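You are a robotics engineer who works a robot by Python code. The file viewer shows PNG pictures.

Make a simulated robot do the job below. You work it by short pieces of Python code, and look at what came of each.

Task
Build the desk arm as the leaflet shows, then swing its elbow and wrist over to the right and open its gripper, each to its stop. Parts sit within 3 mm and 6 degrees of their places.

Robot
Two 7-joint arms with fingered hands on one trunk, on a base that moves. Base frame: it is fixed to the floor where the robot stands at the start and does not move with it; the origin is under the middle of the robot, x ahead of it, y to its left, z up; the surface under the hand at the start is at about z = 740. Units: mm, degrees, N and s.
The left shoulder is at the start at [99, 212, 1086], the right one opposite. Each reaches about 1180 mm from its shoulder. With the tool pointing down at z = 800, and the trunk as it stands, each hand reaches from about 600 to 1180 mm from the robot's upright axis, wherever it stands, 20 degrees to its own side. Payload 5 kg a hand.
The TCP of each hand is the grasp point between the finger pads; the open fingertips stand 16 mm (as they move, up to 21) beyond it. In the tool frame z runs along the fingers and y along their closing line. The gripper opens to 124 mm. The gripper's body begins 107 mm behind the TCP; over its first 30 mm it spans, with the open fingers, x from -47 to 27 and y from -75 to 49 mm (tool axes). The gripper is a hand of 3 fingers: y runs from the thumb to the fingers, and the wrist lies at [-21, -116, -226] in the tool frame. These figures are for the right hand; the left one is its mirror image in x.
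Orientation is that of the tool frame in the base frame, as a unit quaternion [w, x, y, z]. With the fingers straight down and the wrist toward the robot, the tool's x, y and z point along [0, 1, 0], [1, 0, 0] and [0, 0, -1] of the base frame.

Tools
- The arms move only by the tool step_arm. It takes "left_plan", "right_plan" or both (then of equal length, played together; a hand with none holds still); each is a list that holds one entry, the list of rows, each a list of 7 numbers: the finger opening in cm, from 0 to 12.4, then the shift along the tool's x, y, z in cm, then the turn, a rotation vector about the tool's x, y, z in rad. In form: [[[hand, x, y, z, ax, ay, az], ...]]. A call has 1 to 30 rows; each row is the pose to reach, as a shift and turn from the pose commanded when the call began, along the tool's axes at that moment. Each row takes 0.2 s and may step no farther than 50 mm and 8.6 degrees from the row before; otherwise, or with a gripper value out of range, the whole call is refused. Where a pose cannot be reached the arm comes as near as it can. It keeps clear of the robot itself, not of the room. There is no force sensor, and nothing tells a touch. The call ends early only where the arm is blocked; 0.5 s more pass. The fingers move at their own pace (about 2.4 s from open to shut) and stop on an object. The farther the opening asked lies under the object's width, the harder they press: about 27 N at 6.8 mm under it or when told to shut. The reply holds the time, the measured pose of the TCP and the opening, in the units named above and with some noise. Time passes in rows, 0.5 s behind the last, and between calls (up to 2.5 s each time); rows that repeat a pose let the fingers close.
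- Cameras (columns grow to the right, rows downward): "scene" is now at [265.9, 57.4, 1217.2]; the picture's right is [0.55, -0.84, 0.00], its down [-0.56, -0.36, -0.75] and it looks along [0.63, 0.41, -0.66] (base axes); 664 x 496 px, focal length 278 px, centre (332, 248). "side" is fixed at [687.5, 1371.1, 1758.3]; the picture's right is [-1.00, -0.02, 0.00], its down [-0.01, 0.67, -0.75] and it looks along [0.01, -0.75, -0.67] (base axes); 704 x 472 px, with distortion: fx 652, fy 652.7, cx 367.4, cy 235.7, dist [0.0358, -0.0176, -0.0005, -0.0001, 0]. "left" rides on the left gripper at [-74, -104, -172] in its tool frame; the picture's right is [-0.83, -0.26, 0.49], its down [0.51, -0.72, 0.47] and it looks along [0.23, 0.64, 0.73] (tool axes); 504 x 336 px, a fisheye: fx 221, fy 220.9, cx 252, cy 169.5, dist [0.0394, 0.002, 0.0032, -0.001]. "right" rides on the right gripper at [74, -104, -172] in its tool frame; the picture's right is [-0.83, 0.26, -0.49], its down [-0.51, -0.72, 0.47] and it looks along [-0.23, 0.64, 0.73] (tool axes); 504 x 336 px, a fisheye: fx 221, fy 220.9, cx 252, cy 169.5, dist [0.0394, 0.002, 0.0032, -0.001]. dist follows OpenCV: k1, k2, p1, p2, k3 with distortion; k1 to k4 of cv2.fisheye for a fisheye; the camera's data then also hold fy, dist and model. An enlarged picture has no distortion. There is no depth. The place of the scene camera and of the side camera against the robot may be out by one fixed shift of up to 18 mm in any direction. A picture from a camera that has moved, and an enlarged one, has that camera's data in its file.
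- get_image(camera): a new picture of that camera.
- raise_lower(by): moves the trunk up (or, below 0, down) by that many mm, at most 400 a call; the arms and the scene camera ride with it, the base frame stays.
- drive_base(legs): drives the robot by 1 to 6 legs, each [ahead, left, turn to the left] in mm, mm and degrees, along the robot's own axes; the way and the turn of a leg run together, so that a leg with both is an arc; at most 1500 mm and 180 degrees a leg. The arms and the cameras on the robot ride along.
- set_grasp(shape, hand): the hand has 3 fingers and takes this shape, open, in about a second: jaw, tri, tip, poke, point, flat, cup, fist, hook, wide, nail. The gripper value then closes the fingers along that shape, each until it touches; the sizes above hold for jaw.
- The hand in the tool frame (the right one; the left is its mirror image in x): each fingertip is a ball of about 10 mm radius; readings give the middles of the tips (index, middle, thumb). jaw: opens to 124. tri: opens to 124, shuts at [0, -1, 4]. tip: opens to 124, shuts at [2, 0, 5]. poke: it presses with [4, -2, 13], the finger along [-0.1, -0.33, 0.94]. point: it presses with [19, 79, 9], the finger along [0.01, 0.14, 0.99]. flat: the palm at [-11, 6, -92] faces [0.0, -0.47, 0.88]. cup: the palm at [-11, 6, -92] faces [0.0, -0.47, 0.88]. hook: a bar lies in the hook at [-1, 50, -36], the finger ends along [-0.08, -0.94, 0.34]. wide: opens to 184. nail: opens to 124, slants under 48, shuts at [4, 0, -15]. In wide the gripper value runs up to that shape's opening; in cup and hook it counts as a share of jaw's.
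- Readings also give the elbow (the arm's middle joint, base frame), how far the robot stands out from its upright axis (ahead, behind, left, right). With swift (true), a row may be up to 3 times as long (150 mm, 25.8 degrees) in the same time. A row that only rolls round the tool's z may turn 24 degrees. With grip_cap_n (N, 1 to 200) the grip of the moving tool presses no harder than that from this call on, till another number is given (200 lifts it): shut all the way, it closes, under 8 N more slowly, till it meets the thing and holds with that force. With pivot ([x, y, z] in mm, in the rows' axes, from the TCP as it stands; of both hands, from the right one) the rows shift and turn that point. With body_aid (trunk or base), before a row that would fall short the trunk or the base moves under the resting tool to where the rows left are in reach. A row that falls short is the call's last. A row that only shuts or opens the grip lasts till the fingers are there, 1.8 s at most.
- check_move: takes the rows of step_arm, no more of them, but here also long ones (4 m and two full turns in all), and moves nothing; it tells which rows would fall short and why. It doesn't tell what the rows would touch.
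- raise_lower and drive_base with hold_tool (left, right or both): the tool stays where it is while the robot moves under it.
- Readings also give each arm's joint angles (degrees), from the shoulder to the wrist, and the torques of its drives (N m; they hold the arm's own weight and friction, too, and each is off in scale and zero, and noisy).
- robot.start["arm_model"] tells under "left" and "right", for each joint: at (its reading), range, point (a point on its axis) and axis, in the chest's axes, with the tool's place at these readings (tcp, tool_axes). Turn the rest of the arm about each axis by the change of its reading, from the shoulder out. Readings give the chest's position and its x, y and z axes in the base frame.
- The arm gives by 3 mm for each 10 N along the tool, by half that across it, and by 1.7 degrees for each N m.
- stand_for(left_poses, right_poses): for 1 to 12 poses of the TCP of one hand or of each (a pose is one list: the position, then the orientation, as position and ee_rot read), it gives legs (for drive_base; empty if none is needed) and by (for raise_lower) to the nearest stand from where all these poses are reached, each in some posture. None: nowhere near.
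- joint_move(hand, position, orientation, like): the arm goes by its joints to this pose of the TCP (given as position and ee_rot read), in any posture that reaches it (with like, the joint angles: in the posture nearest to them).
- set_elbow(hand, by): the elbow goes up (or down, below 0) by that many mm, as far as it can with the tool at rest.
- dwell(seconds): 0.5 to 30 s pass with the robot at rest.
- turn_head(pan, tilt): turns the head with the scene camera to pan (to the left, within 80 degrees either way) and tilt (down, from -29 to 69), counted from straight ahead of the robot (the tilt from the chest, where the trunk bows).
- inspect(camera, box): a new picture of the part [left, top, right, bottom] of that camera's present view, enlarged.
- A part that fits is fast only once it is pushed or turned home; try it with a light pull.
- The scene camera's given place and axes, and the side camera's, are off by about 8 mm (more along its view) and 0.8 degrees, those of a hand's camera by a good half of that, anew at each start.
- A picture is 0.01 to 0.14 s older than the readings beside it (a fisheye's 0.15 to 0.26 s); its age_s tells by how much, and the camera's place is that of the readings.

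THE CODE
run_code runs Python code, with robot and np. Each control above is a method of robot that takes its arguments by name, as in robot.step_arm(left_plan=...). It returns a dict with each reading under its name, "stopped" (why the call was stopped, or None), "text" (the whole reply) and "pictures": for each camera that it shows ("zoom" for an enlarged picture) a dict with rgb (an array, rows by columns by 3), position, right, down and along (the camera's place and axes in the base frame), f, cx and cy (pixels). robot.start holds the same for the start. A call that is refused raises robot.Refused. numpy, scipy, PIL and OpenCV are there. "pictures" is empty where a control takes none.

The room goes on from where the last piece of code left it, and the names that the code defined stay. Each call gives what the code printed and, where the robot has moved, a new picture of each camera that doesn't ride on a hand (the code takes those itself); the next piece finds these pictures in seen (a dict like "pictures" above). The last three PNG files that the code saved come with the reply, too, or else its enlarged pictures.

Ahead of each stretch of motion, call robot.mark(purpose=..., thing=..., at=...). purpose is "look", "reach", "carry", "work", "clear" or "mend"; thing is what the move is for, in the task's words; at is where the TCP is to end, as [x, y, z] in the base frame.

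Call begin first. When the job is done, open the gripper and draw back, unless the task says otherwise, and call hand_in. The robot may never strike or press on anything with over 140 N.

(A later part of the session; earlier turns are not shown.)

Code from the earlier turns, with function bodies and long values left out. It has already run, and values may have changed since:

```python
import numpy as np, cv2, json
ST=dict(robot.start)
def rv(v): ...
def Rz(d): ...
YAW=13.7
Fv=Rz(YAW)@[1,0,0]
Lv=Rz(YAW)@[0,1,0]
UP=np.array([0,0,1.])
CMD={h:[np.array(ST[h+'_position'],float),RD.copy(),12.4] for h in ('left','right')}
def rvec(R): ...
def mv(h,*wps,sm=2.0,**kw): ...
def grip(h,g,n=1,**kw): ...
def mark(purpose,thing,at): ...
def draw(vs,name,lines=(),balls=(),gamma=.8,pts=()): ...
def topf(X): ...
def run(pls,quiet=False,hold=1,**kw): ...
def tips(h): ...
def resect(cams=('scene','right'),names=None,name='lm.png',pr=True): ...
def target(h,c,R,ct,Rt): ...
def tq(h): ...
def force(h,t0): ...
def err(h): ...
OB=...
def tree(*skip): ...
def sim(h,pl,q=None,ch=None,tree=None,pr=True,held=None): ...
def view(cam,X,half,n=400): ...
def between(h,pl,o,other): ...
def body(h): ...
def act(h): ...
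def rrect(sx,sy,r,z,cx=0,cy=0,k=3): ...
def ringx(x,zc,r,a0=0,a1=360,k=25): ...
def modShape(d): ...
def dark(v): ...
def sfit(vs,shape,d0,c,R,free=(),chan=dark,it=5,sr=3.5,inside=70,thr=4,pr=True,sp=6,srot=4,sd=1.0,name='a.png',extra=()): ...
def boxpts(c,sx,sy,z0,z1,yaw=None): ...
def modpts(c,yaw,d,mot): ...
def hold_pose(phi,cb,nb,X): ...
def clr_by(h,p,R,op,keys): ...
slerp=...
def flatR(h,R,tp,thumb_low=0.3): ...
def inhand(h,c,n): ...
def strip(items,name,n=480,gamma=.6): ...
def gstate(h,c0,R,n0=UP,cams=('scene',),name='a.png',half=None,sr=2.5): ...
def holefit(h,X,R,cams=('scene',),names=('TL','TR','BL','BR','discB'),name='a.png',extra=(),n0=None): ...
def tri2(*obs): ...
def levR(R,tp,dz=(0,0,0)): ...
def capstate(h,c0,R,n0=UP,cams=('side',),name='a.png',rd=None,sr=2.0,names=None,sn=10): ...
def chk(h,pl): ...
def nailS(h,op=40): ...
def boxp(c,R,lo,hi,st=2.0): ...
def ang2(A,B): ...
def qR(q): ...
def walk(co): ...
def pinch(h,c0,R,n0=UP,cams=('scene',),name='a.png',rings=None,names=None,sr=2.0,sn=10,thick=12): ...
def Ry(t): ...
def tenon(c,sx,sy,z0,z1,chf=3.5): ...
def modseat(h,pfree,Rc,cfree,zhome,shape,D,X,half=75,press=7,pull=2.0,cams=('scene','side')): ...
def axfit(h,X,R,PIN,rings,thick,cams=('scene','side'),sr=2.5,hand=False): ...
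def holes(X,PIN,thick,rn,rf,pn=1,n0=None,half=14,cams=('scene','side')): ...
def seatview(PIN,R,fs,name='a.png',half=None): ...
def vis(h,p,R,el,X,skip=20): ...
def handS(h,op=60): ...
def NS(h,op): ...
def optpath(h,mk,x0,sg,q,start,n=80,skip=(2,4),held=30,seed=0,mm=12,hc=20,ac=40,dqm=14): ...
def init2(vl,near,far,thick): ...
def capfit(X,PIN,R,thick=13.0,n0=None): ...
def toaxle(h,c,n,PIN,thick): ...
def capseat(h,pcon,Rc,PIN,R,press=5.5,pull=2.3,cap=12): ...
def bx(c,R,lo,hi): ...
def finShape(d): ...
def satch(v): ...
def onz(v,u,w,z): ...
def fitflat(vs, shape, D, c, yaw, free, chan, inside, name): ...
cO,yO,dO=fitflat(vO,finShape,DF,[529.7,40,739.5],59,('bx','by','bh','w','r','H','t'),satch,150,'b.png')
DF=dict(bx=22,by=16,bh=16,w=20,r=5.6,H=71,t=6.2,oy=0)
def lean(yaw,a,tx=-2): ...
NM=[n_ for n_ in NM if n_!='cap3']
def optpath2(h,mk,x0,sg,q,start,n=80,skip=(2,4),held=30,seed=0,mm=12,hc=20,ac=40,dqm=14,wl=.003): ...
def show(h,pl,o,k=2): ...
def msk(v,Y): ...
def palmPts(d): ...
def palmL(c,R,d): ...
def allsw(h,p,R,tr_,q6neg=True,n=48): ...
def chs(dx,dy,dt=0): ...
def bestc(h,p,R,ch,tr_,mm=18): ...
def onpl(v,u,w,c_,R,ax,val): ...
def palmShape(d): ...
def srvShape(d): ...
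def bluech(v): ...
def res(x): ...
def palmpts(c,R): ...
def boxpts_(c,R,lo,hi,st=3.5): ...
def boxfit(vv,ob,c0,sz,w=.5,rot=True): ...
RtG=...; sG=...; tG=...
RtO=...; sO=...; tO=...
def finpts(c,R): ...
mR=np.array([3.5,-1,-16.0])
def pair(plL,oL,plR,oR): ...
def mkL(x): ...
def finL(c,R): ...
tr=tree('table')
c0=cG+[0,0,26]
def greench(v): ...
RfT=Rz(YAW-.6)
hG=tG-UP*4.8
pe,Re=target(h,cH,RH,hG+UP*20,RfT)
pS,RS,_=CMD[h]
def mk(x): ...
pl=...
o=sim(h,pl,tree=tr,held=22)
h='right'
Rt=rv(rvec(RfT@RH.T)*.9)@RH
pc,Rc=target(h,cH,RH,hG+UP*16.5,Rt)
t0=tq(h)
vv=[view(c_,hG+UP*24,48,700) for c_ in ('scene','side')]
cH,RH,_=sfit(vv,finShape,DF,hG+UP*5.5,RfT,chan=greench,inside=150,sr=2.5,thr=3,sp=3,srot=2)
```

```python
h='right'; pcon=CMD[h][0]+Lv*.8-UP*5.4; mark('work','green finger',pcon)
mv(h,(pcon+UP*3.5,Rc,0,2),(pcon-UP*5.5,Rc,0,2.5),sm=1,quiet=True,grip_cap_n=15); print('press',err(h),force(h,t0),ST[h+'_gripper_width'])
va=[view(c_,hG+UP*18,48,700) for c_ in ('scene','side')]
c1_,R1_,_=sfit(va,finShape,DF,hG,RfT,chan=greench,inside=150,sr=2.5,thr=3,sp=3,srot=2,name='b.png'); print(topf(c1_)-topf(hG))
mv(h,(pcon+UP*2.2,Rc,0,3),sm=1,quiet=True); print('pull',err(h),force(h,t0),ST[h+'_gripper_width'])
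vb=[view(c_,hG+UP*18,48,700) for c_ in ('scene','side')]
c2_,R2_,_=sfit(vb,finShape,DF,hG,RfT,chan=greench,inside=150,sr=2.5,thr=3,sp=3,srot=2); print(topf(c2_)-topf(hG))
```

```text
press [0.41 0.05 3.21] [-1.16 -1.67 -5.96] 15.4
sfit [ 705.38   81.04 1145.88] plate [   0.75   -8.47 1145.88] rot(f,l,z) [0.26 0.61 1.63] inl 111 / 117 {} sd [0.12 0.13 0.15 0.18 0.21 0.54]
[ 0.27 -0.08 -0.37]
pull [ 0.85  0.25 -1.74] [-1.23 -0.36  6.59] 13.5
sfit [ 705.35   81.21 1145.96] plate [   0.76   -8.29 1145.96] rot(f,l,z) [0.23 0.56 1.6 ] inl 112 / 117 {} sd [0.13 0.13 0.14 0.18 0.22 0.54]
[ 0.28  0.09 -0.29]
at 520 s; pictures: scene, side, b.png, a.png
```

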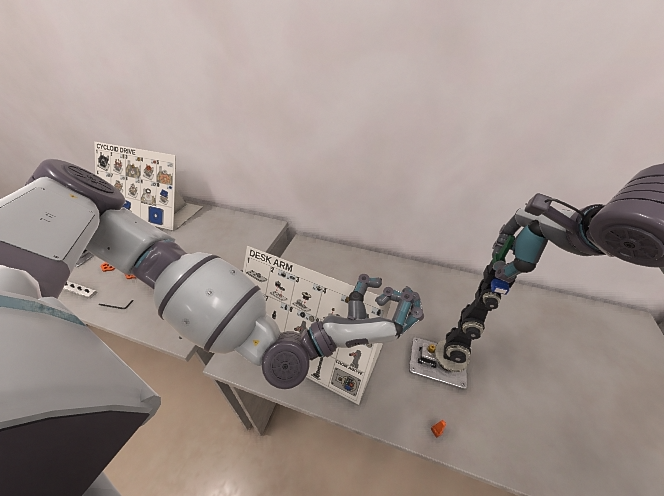

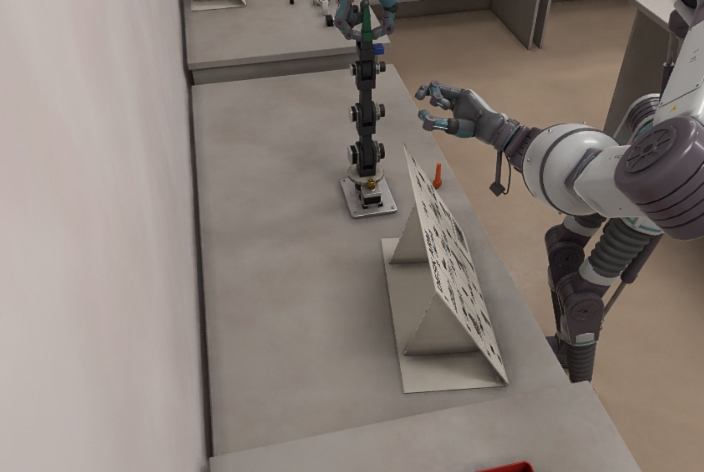

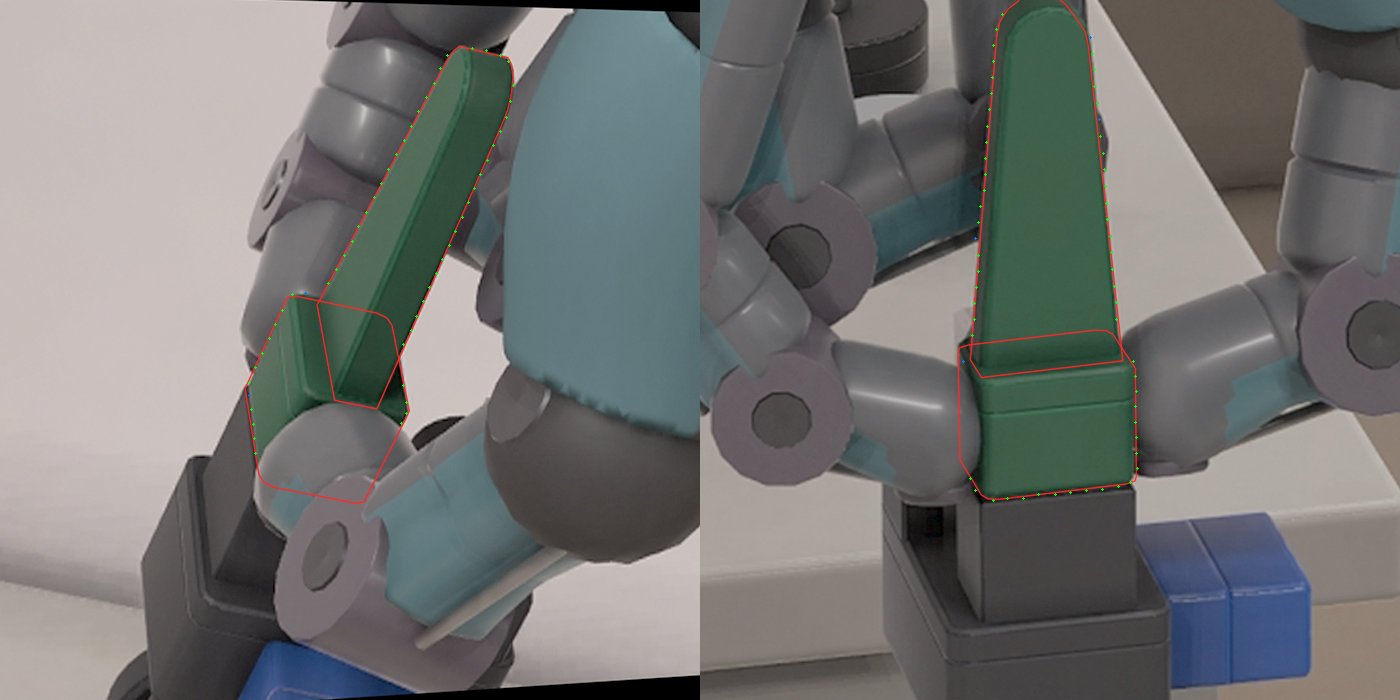

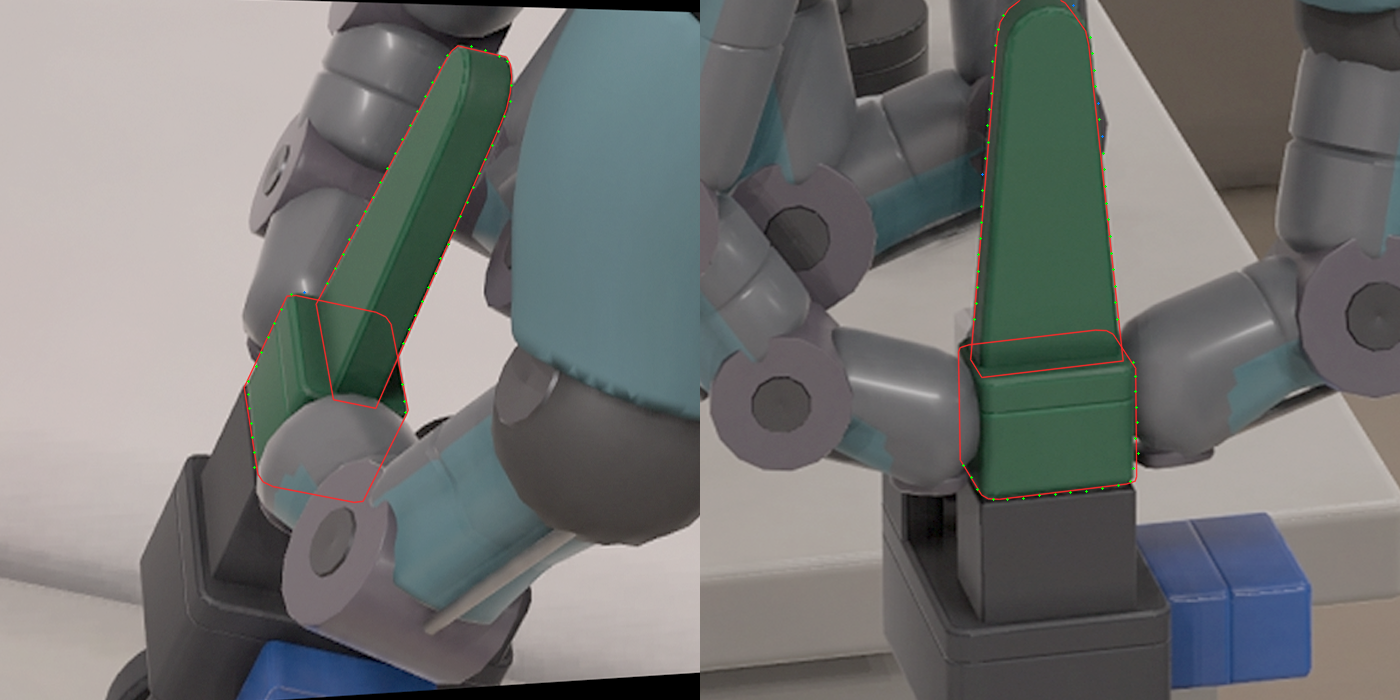

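```python
h='right'; cGT=c2_.copy(); OB['greenT']=finpts(cGT,Rz(YAW)); tr=tree('table')
RgO=lean(yO-2.5,14); pgO=cO+[0,0,13.6]-RgO@mR+Rz(yO)@np.array([1.5,0,0]); phO=pgO+[0,0,74]
p0,R0_,_=CMD[h]
def mk(x):
    return [(p0+UP*9-Lv*14,R0_,3.8,8),(p0+UP*14-Lv*55,R0_,3.8,20),(x[0:3],slerp(R0_,RgO,.5),3.6,45),(pgO+[x[3],x[4],135],RgO,3.6,45),(phO,RgO,3.6,25)]
pl,x1=optpath2(h,mk,[640,-50,1080,15,-10],np.array([12,15,20,8,8.]),None,(p0,R0_,3.8),n=50,skip=(5,2),seed=2,mm=12,hc=30,ac=60,dqm=12,held=22)
o=sim(h,pl,tree=tr,held=22); show(h,pl,o,1); print(between(h,pl,o,body('left')))
```

```text
[663.7, -92.3, 1077.0, 28.2, -37.4] m 21 hand 26 arm 141 err 0.3 dq 12 rows 19 len 519 [ 50.  52. -80. 116.  59. -37.  10.]
right 19 rows; end q [ 50.  52. -80. 116.  59. -37.  10.] elbow [ 325. -478. 1140.] maxerr 0.3 margin 21 hand 3 arm 141 dq 12
[ 708.   81. 1145.] [-0.03  0.23 -0.97] [ 77.  42. -68. 122.  51. -77.  70.] [ 463. -419. 1256.] 22 3 141 0
[ 709.   77. 1148.] [-0.03  0.23 -0.97] [ 77.  43. -68. 122.  52. -77.  70.] [ 462. -422. 1258.] 22 3 144 0
[ 711.   68. 1151.] [-0.03  0.23 -0.97] [ 77.  44. -68. 122.  53. -77.  69.] [ 457. -428. 1261.] 22 4 150 0
[ 715.   56. 1155.] [-0.03  0.23 -0.97] [ 77.  45. -67. 122.  54. -76.  68.] [ 450. -437. 1264.] 22 11 158 1
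[ 717.   36. 1154.] [-0.03  0.23 -0.97] [ 77.  47. -67. 122.  55. -74.  65.] [ 437. -452. 1267.] 22 16 168 2
[ 710.    9. 1143.] [-0.05  0.23 -0.97] [ 76.  51. -66. 122.  58. -70.  59.] [ 412. -476. 1268.] 21 27 184 5
[ 696.  -24. 1123.] [-0.07  0.23 -0.97] [ 73.  57. -66. 123.  62. -63.  50.] [ 375. -504. 1269.] 21 49 207 9
[ 680.  -58. 1099.] [-0.09  0.22 -0.97] [ 71.  62. -67. 122.  69. -57.  38.] [ 338. -529. 1273.] 21 71 236 11
[ 663.  -76. 1072.] [-0.11  0.21 -0.97] [ 68.  65. -68. 122.  73. -52.  28.] [ 314. -542. 1273.] 22 81 248 10
[ 645.  -74. 1041.] [-0.13  0.21 -0.97] [ 66.  66. -69. 122.  75. -49.  22.] [ 306. -544. 1266.] 22 75 240 6
[ 627.  -58. 1005.] [-0.14  0.2  -0.97] [ 63.  64. -71. 122.  73. -46.  18.] [ 308. -539. 1251.] 22 62 221 3
[608. -40. 968.] [-0.15  0.19 -0.97] [ 61.  63. -73. 122.  72. -44.  15.] [ 312. -531. 1233.] 22 51 202 3
[589. -22. 931.] [-0.16  0.18 -0.97] [ 58.  61. -75. 121.  71. -42.  11.] [ 316. -522. 1215.] 23 38 186 3
[571.  -5. 896.] [-0.18  0.17 -0.97] [ 56.  58. -77. 119.  70. -40.   7.] [ 321. -512. 1197.] 24 48 176 3
[557.  10. 867.] [-0.18  0.16 -0.97] [ 54.  56. -79. 118.  68. -39.   6.] [ 324. -502. 1180.] 25 49 167 1
[547.  22. 846.] [-0.18  0.16 -0.97] [ 53.  55. -80. 117.  65. -38.   7.] [ 326. -493. 1166.] 26 45 163 2
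[538.  34. 827.] [-0.18  0.16 -0.97] [ 51.  53. -80. 117.  61. -37.   8.] [ 326. -485. 1152.] 27 26 162 3
[532.  41. 815.] [-0.18  0.16 -0.97] [ 50.  52. -80. 116.  59. -37.   9.] [ 325. -480. 1143.] 27 14 162 2
[530.  44. 811.] [-0.18  0.16 -0.97] [ 50.  52. -80. 116.  59. -37.  10.] [ 325. -478. 1140.] 28 10 160 0
130.3310655078794
at 520 s; pictures: none, as the robot has not moved
```

```python
h='right'; mark('clear','green finger',p0+UP*14-Lv*55)
grip(h,3.8,n=1,hold=0,quiet=True,grip_cap_n=200)
mark('reach','orange finger',pgO)
run({h:pl},hold=1)
resect(('scene','side','right'),names=NM)
pa,Ra=act(h); tp=np.array(ST[h+'_fingertips'])@Ra.T+pa
vv=[view(c_,cO+[0,0,55],62,640) for c_ in ('scene','side','right')]
draw(vv,'a.png',finL(cO,Rz(yO)),tp,gamma=.7); print([(Rz(-yO)@(t-cO)).round(1) for t in tp])
vb=[view(c_,hG+UP*10-Lv*12,42,700) for c_ in ('scene','side')]
draw(vb,'b.png',finL(cGT,Rz(YAW))+bx(tO,RtO,-sO/2,sO/2),gamma=.65)
```

```text
right t 525.6 cmd [530.39  43.65 810.77] err(f,l,z) [-0.48 -0.69 -0.94] rot [-0.1  0.3  0.4] w 37.0 
  q [ 49.  52. -80. 116.  60. -37.   8.] el [ 326. -476. 1135.] tips [[3.3, 28.1, -14.3], [-12.9, -3.2, -56.8], [2.8, -28.2, -16.8]]
scene dev [-0.04  0.01 -0.01 -0.   -0.01  0.01] {'TL': 0.2, 'BL': 0.2}
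side dev [ 0.01 -0.02  0.03  0.01  0.    0.01] {'TL': 0.2, 'TR': 0.0, 'BL': 0.2}
right no landmarks
[array([29. , -1.7, 86.3]), array([ -4.5, -26.2, 122.7]), array([-27.3,  -0.2,  87. ])]
at 526 s; pictures: scene, side, lm.png, a.png, b.png
```

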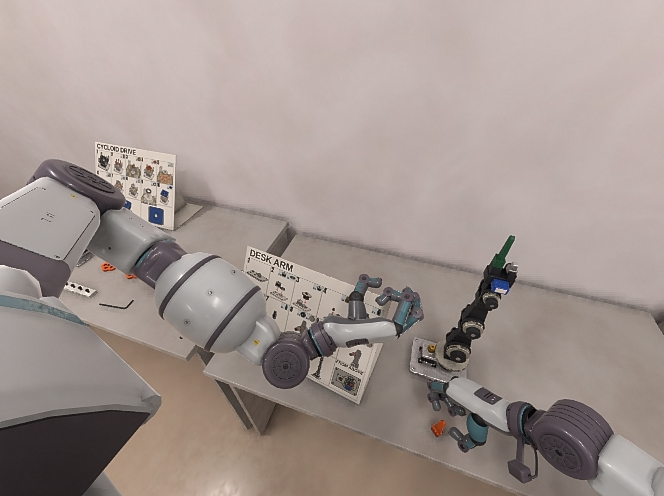

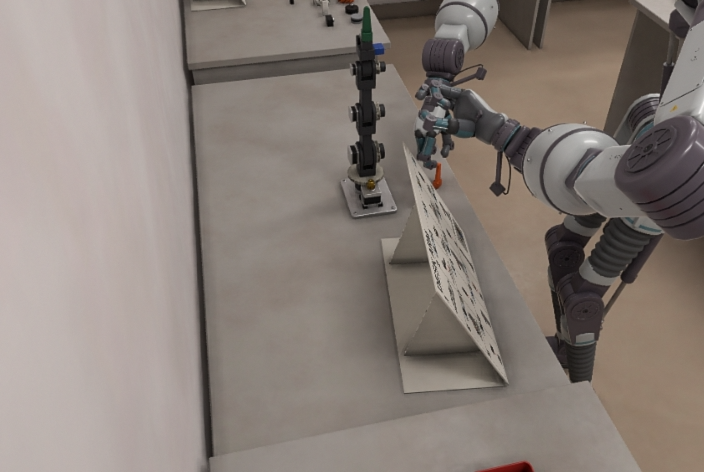

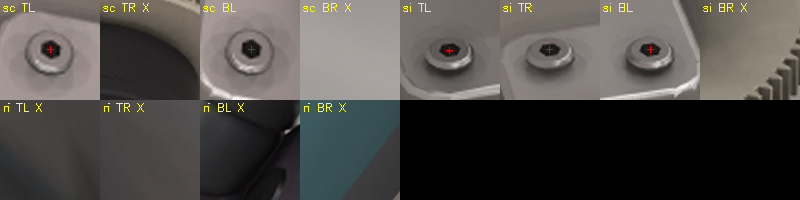

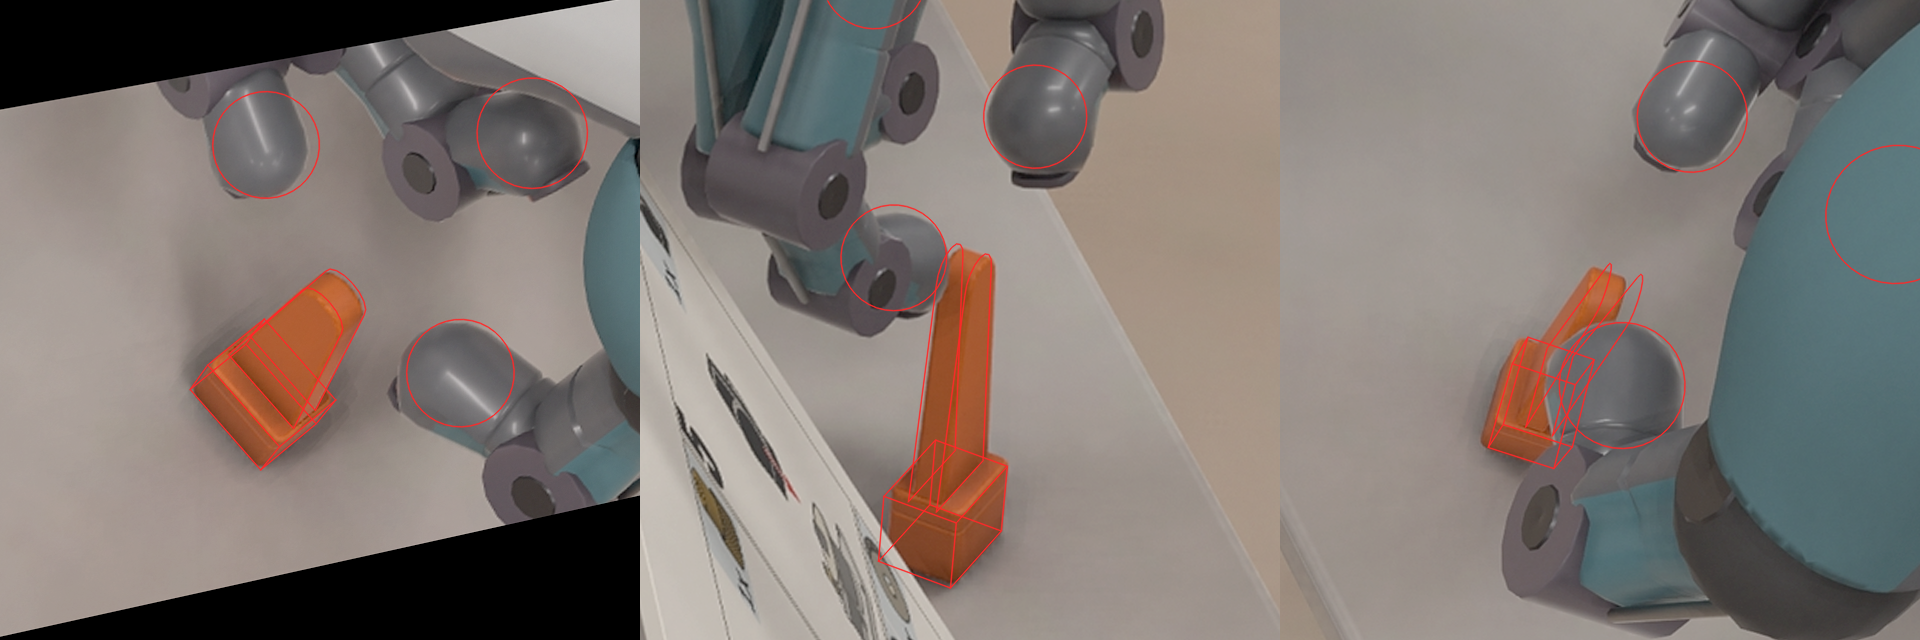

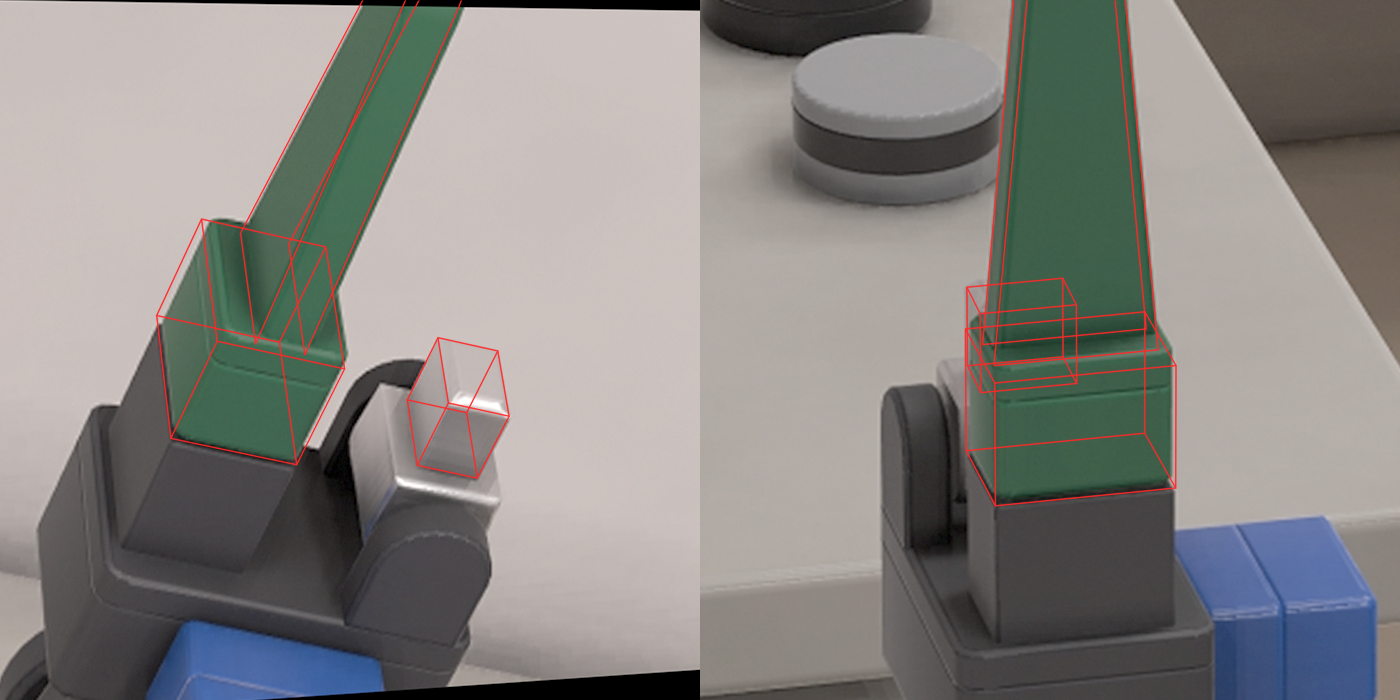

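```python
h='right'; DF['bh']=17.3; pg=CMD[h][0]+Rz(yO)@np.array([.6,1.2,-72.6]); t0=tq(h)
mv(h,(pg+[0,0,60],RgO,3.6,10),(pg+[0,0,14],RgO,3.6,14),(pg,RgO,3.6,6),sm=1,quiet=True,hold=0); print(err(h),force(h,t0))
grip(h,0,n=4,grip_cap_n=7,hold=0)
mark('carry','orange finger',tO)
mv(h,(pg+[0,0,4],RgO,0,4),(pg+[0,0,26],RgO,0,9),sm=1)
OB.pop('orange',None); tr=tree('table')
resect(('scene','side'),names=NM,pr=False); tp=tips(h)
c0=cO+[0,0,26]
vv=[view(c_,c0+[0,0,35],50,700) for c_ in ('scene','side')]
def orch(v):
    a=v['rgb'].astype(np.float32); s=(a[...,0]-a[...,2])/(a[...,0]+5)
    return cv2.GaussianBlur(200-400*np.clip(s-.2,0,.36),(0,0),1.2)
cH,RH,_=sfit(vv,finShape,DF,c0,Rz(yO),chan=orch,inside=150,sr=2.5,thr=3,sp=2,srot=3)
print(Rz(-yO)@(cH-c0),np.degrees(rvec(Rz(-yO)@RH)),[(RH.T@(t-cH)).round(1) for t in tp])
```

```text
[-0.77 -0.3  -0.95] [-0.68  0.69 -0.79]
right t 529.6 cmd [529.67  44.79 738.17] err(f,l,z) [-0.59 -0.43 -0.67] rot [-0.   0.3  0.3] w 16.3 
  q [ 46.  49. -83. 108.  59. -32.   4.] el [ 322. -457. 1114.] tips [[4.7, 15.9, -13.5], [-13.6, -4.3, -67.6], [2.8, -20.5, -17.0]]
right t 531.2 cmd [529.67  44.79 764.17] err(f,l,z) [ 0.7  -1.56 -0.04] rot [-0.1  0.2  0.4] w 16.2 
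  q [ 47.  50. -82. 111.  59. -34.   6.] el [ 322. -464. 1122.] tips [[4.7, 15.9, -13.5], [-13.1, -2.5, -71.3], [2.8, -20.5, -17.0]]
sfit [528.04  39.82 767.85] plate [-181.3    -5.67  767.85] rot(f,l,z) ('yaw', np.float64(59.47225138602893), array([ 0.02, -0.01,  1.  ])) inl 83 / 90 {} sd [0.1  0.15 0.21 0.21 0.14 0.55]
[-1.42  0.44  2.35] [1.26 0.39 0.44] [array([19.3, -0. , 11. ]), array([ -2.7, -29.1,  62.6]), array([-17.3,  -0.8,  12.6])]
at 531 s; pictures: scene, side, lm.png, a.png
```

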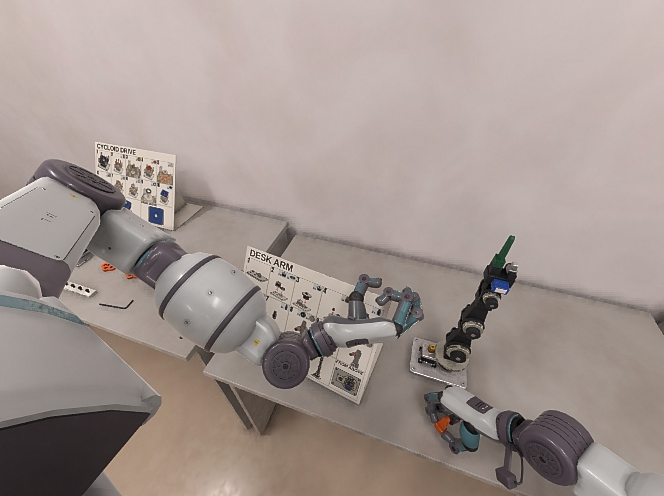

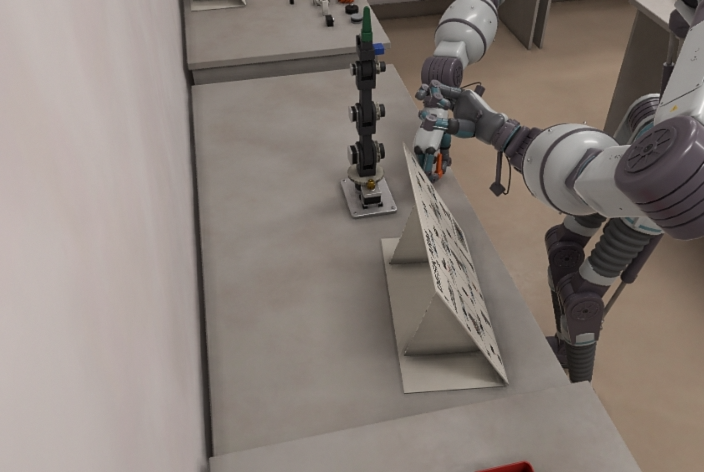

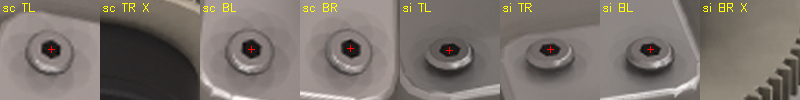

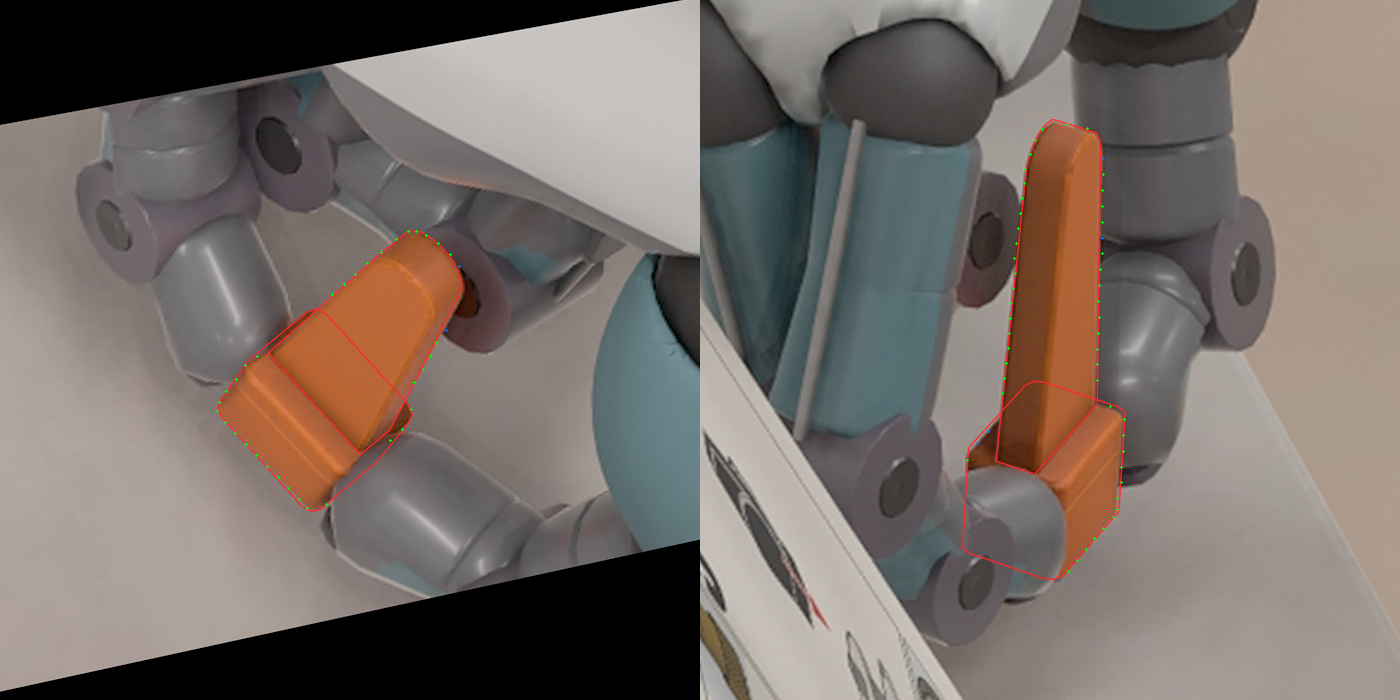

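```python
h='right'; RfT=Rz(YAW); hO=tO-UP*5.1+Fv*.2+Lv*.1
pe,Re=target(h,cH,RH,hO+UP*20,RfT); pS,RS,_=CMD[h]
print(clr_by(h,pe,Re,18,['greenT','palmT','srvT']),clr_by(h,pe-UP*21,Re,18,['greenT','palmT','srvT']))
def mk(x):
    return [(pS+[0,0,25],RS,0,22),(x[0:3],slerp(RS,Re,.5),0,45),(pe+Fv*x[3]-Lv*x[4]+UP*x[5],Re,0,45),(pe+UP*16-Lv*6,Re,0,25),(pe,Re,0,9)]
pl,x1=optpath2(h,mk,[620,-30,1010,-15,60,20],np.array([12,15,20,8,8,4.]),None,CMD[h],n=60,skip=(2,6),seed=2,mm=12,hc=32,ac=60,dqm=12,held=22)
o=sim(h,pl,tree=tr,held=22); show(h,pl,o,1); print(between(h,pl,o,body('left')))
```

```text
{'greenT': (11, [3, -18, -14]), 'palmT': (9, [3, -18, -14]), 'srvT': (39, [3, -18, -14])} {'greenT': (6, [3, -18, -14]), 'palmT': (-3, [3, -18, -14]), 'srvT': (19, [3, -18, -14])}
[599.9, -31.2, 963.0, -23.0, 58.9, 13.7] m 16 hand 34 arm 155 err 0.2 dq 6 rows 18 len 517 [ 72.  43. -61. 122.  51. -79.  64.]
right 18 rows; end q [ 72.  43. -61. 122.  51. -79.  64.] elbow [ 448. -426. 1235.] maxerr 0.2 margin 16 hand 10 arm 155 dq 6
[530.  45. 769.] [-0.18  0.16 -0.97] [ 47.  50. -81. 111.  58. -34.   7.] [ 322. -466. 1122.] 32 67 154 1
[532.  42. 783.] [-0.18  0.16 -0.97] [ 47.  51. -80. 113.  58. -35.   9.] [ 320. -471. 1128.] 30 65 157 1
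[540.  34. 813.] [-0.17  0.17 -0.97] [ 48.  53. -78. 116.  56. -37.  13.] [ 316. -482. 1140.] 28 61 167 4
[554.  18. 850.] [-0.16  0.18 -0.97] [ 48.  55. -75. 119.  55. -39.  19.] [ 309. -496. 1157.] 24 53 171 6
[569.   2. 887.] [-0.14  0.19 -0.97] [ 49.  58. -73. 122.  54. -42.  25.] [ 303. -509. 1173.] 21 50 180 5
[585. -14. 925.] [-0.12  0.2  -0.97] [ 51.  60. -70. 125.  53. -45.  31.] [ 298. -520. 1191.] 19 44 190 5
[602. -25. 964.] [-0.1   0.21 -0.97] [ 53.  61. -67. 126.  53. -48.  36.] [ 300. -525. 1204.] 17 50 196 5
[ 620.  -26. 1002.] [-0.08  0.22 -0.97] [ 55.  61. -65. 128.  53. -53.  41.] [ 310. -524. 1213.] 16 46 199 5
[ 640.  -22. 1042.] [-0.06  0.22 -0.97] [ 59.  59. -63. 128.  54. -58.  46.] [ 328. -517. 1219.] 16 38 203 5
[ 660.  -17. 1081.] [-0.04  0.22 -0.97] [ 62.  57. -61. 128.  54. -64.  51.] [ 349. -507. 1226.] 16 33 203 5
[ 680.  -13. 1119.] [-0.03  0.23 -0.97] [ 66.  55. -59. 127.  55. -69.  55.] [ 371. -496. 1235.] 17 36 202 5
[ 698.   -6. 1154.] [-0.01  0.23 -0.97] [ 69.  52. -58. 125.  55. -74.  58.] [ 395. -481. 1244.] 18 41 205 4
[ 709.    9. 1173.] [-0.    0.22 -0.97] [ 72.  49. -58. 124.  55. -77.  61.] [ 417. -464. 1248.] 20 39 201 3
[ 715.   30. 1177.] [-0.    0.22 -0.97] [ 73.  46. -59. 123.  54. -79.  62.] [ 434. -446. 1246.] 20 31 189 2
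[ 717.   46. 1175.] [-0.    0.22 -0.97] [ 73.  44. -60. 122.  53. -80.  63.] [ 445. -433. 1242.] 21 22 177 2
[ 717.   54. 1169.] [-0.    0.22 -0.97] [ 73.  43. -60. 122.  52. -80.  64.] [ 449. -428. 1239.] 21 14 168 0
[ 717.   56. 1164.] [-0.    0.22 -0.97] [ 72.  43. -61. 122.  51. -79.  64.] [ 448. -427. 1236.] 21 11 164 0
[ 717.   56. 1162.] [-0.    0.22 -0.97] [ 72.  43. -61. 122.  51. -79.  64.] [ 448. -426. 1235.] 21 10 162 0
161.5628818209837
at 531 s; pictures: none, as the robot has not moved
```

```python
h='right'; mark('carry','orange finger',pe-UP*20)
run({h:pl},hold=1)
resect(('scene','side'),names=NM,pr=False)
vv=[view(c_,hO+UP*36,48,700) for c_ in ('scene','side')]+[view('right',hO+UP*40,48,700)]
cH,RH,_=sfit(vv[:2],finShape,DF,hO+UP*20,RfT,chan=orch,inside=150,sr=3.5,thr=3,sp=3,srot=2)
print(topf(cH)-topf(hO))
draw(vv,'b.png',finL(cH,RH)+bx(tO,RtO,-sO/2,sO/2),gamma=.65)
```

```text
right t 535.3 cmd [ 716.62   56.17 1162.35] err(f,l,z) [ 0.59  0.62 -0.49] rot [-0.1 -0.1  0.4] w 16.0 
  q [ 72.  43. -61. 122.  51. -79.  64.] el [ 446. -426. 1233.] tips [[4.4, 15.9, -14.6], [-13.1, -2.5, -71.3], [4.3, -22.3, -17.0]]
sfit [ 714.06   54.82 1164.98] plate [   2.85  -36.01 1164.98] rot(f,l,z) [-0.24 -0.63  1.24] inl 74 / 80 {} sd [0.22 0.15 0.13 0.2  0.4  0.59]
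[ 2.33  0.35 18.96]
at 535 s; pictures: scene, side, lm.png, a.png
```

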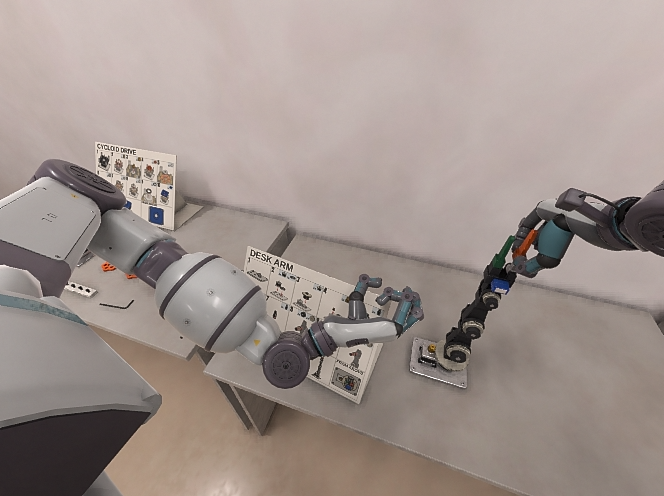

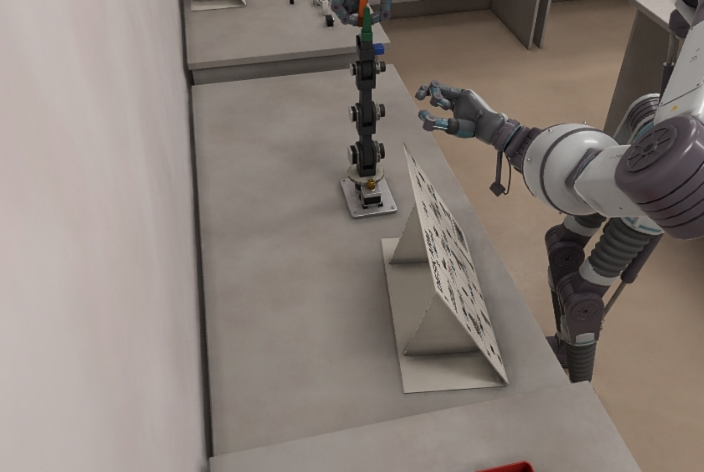

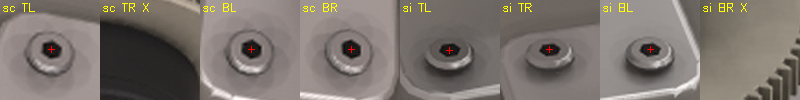

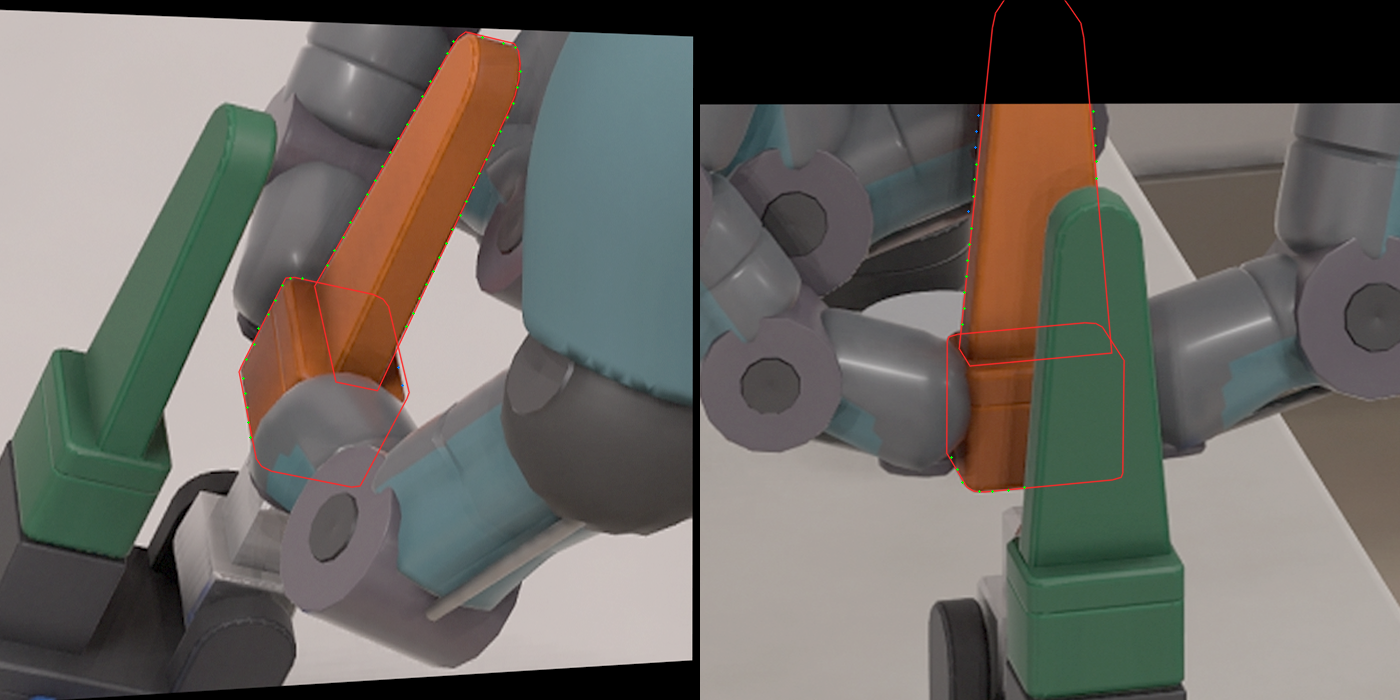

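```python
h='right'
Rt=rv(rvec(RfT@RH.T)*.7)@RH
pc,Rc=target(h,cH,RH,hO+UP*16+Fv*.2+Lv*.3,Rt); t0=tq(h)
mv(h,(pc,Rc,0,3,1.5),(pc-UP*10.5,Rc,0,3.5),sm=1,quiet=True); print(err(h),force(h,t0),ST[h+'_gripper_width'])
vv=[view(c_,hO+UP*24,48,700) for c_ in ('scene','side')]
cH,RH,_=sfit(vv,finShape,DF,hO+UP*5.5,RfT,chan=orch,inside=150,sr=2.5,thr=3,sp=3,srot=2); print(topf(cH)-topf(hO))
```

```text
[ 0.51 -0.08 -0.71] [-0.14  0.2   0.48] 16.2
sfit [ 711.76   53.86 1151.62] plate [   0.38  -36.38 1151.62] rot(f,l,z) [0.49 0.84 1.09] inl 78 / 87 {} sd [0.17 0.15 0.17 0.21 0.24 0.6 ]
[-0.14 -0.03  5.61]
at 537 s; pictures: scene, side, a.png
```

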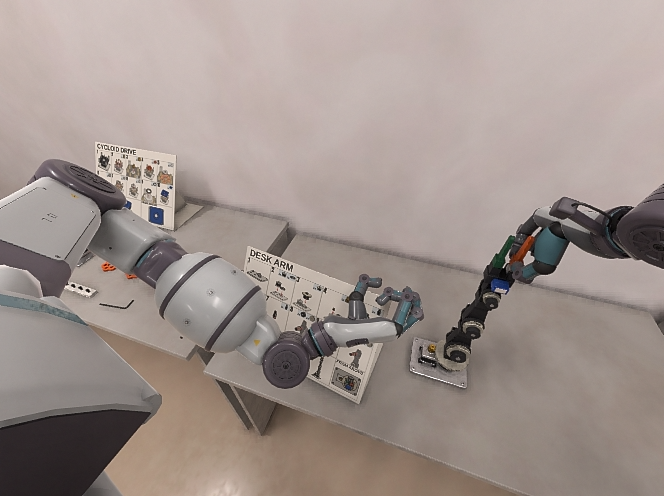

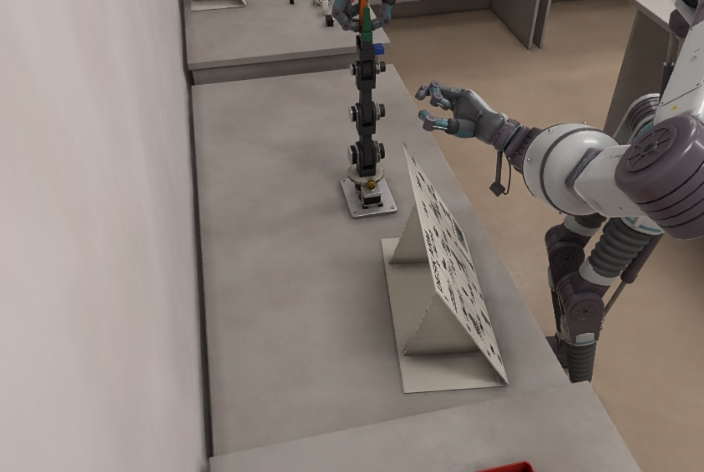

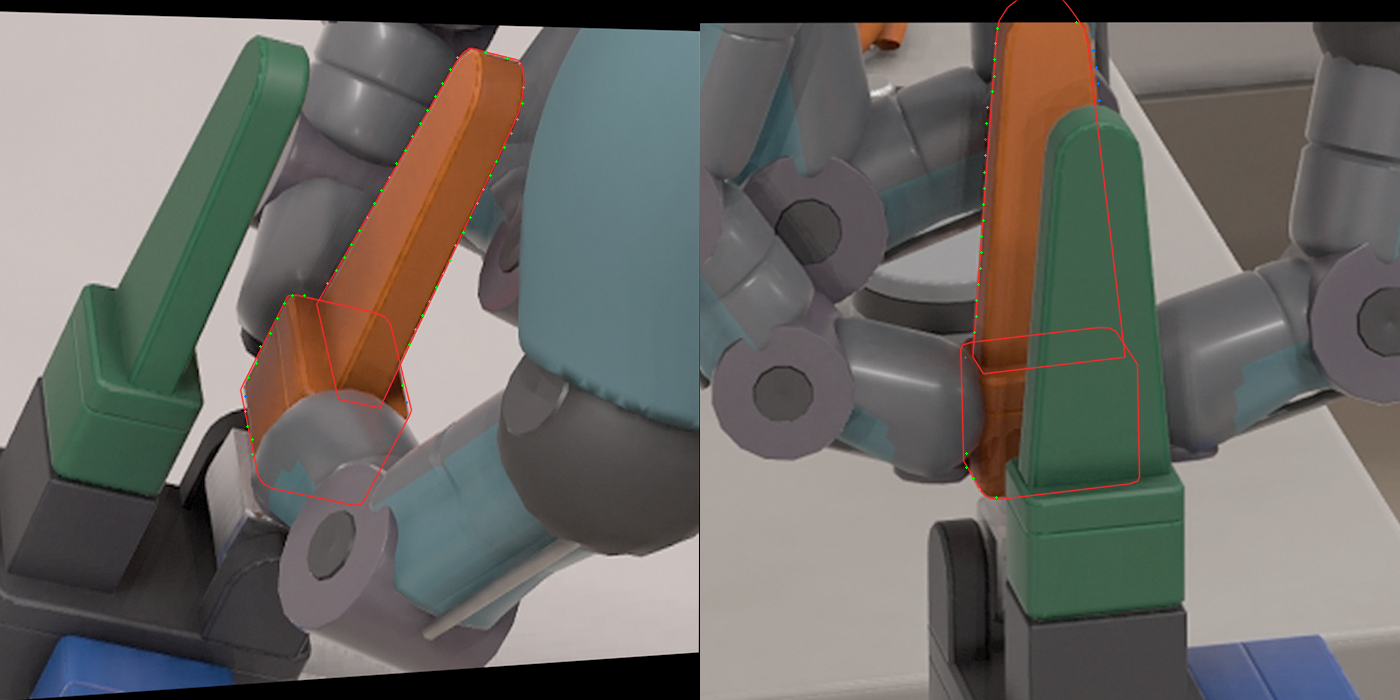

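```python
h='right'; pcon=CMD[h][0]-UP*5.6; mark('work','orange finger',pcon)
mv(h,(pcon+UP*3.5,Rc,0,2),(pcon-UP*5.5,Rc,0,2.5),sm=1,quiet=True,grip_cap_n=15); print('press',err(h),force(h,t0),ST[h+'_gripper_width'])
va=[view(c_,hO+UP*18,52,700) for c_ in ('scene','side')]
c1_,R1_,_=sfit(va,finShape,DF,hO,RfT,chan=orch,inside=150,sr=2.5,thr=3,sp=3,srot=2,name='b.png'); print(topf(c1_)-topf(hO))
mv(h,(pcon+UP*1.8,Rc,0,3),sm=1,quiet=True); print('pull',err(h),force(h,t0),ST[h+'_gripper_width'])
vb=[view(c_,hO+UP*18,52,700) for c_ in ('scene','side')]
c2_,R2_,_=sfit(vb,finShape,DF,hO,RfT,chan=orch,inside=150,sr=2.5,thr=3,sp=3,srot=2); print(topf(c2_)-topf(hO))
```

```text
press [-0.16  0.24  4.11] [ -2.42  -0.01 -10.38] 15.5
sfit [ 711.13   53.18 1146.37] plate [  -0.39  -36.89 1146.37] rot(f,l,z) [0.33 0.65 1.63] inl 81 / 90 {} sd [0.19 0.15 0.16 0.2  0.26 0.61]
[-0.92 -0.53  0.36]
pull [-0.5   0.43 -1.77] [-1.49 -0.12  4.6 ] 14.1
sfit [ 711.63   53.34 1146.34] plate [   0.13  -36.86 1146.34] rot(f,l,z) [0.13 0.46 1.58] inl 77 / 91 {} sd [0.2  0.15 0.16 0.2  0.27 0.62]
[-0.4  -0.5   0.33]
at 540 s; pictures: scene, side, b.png, a.png
```

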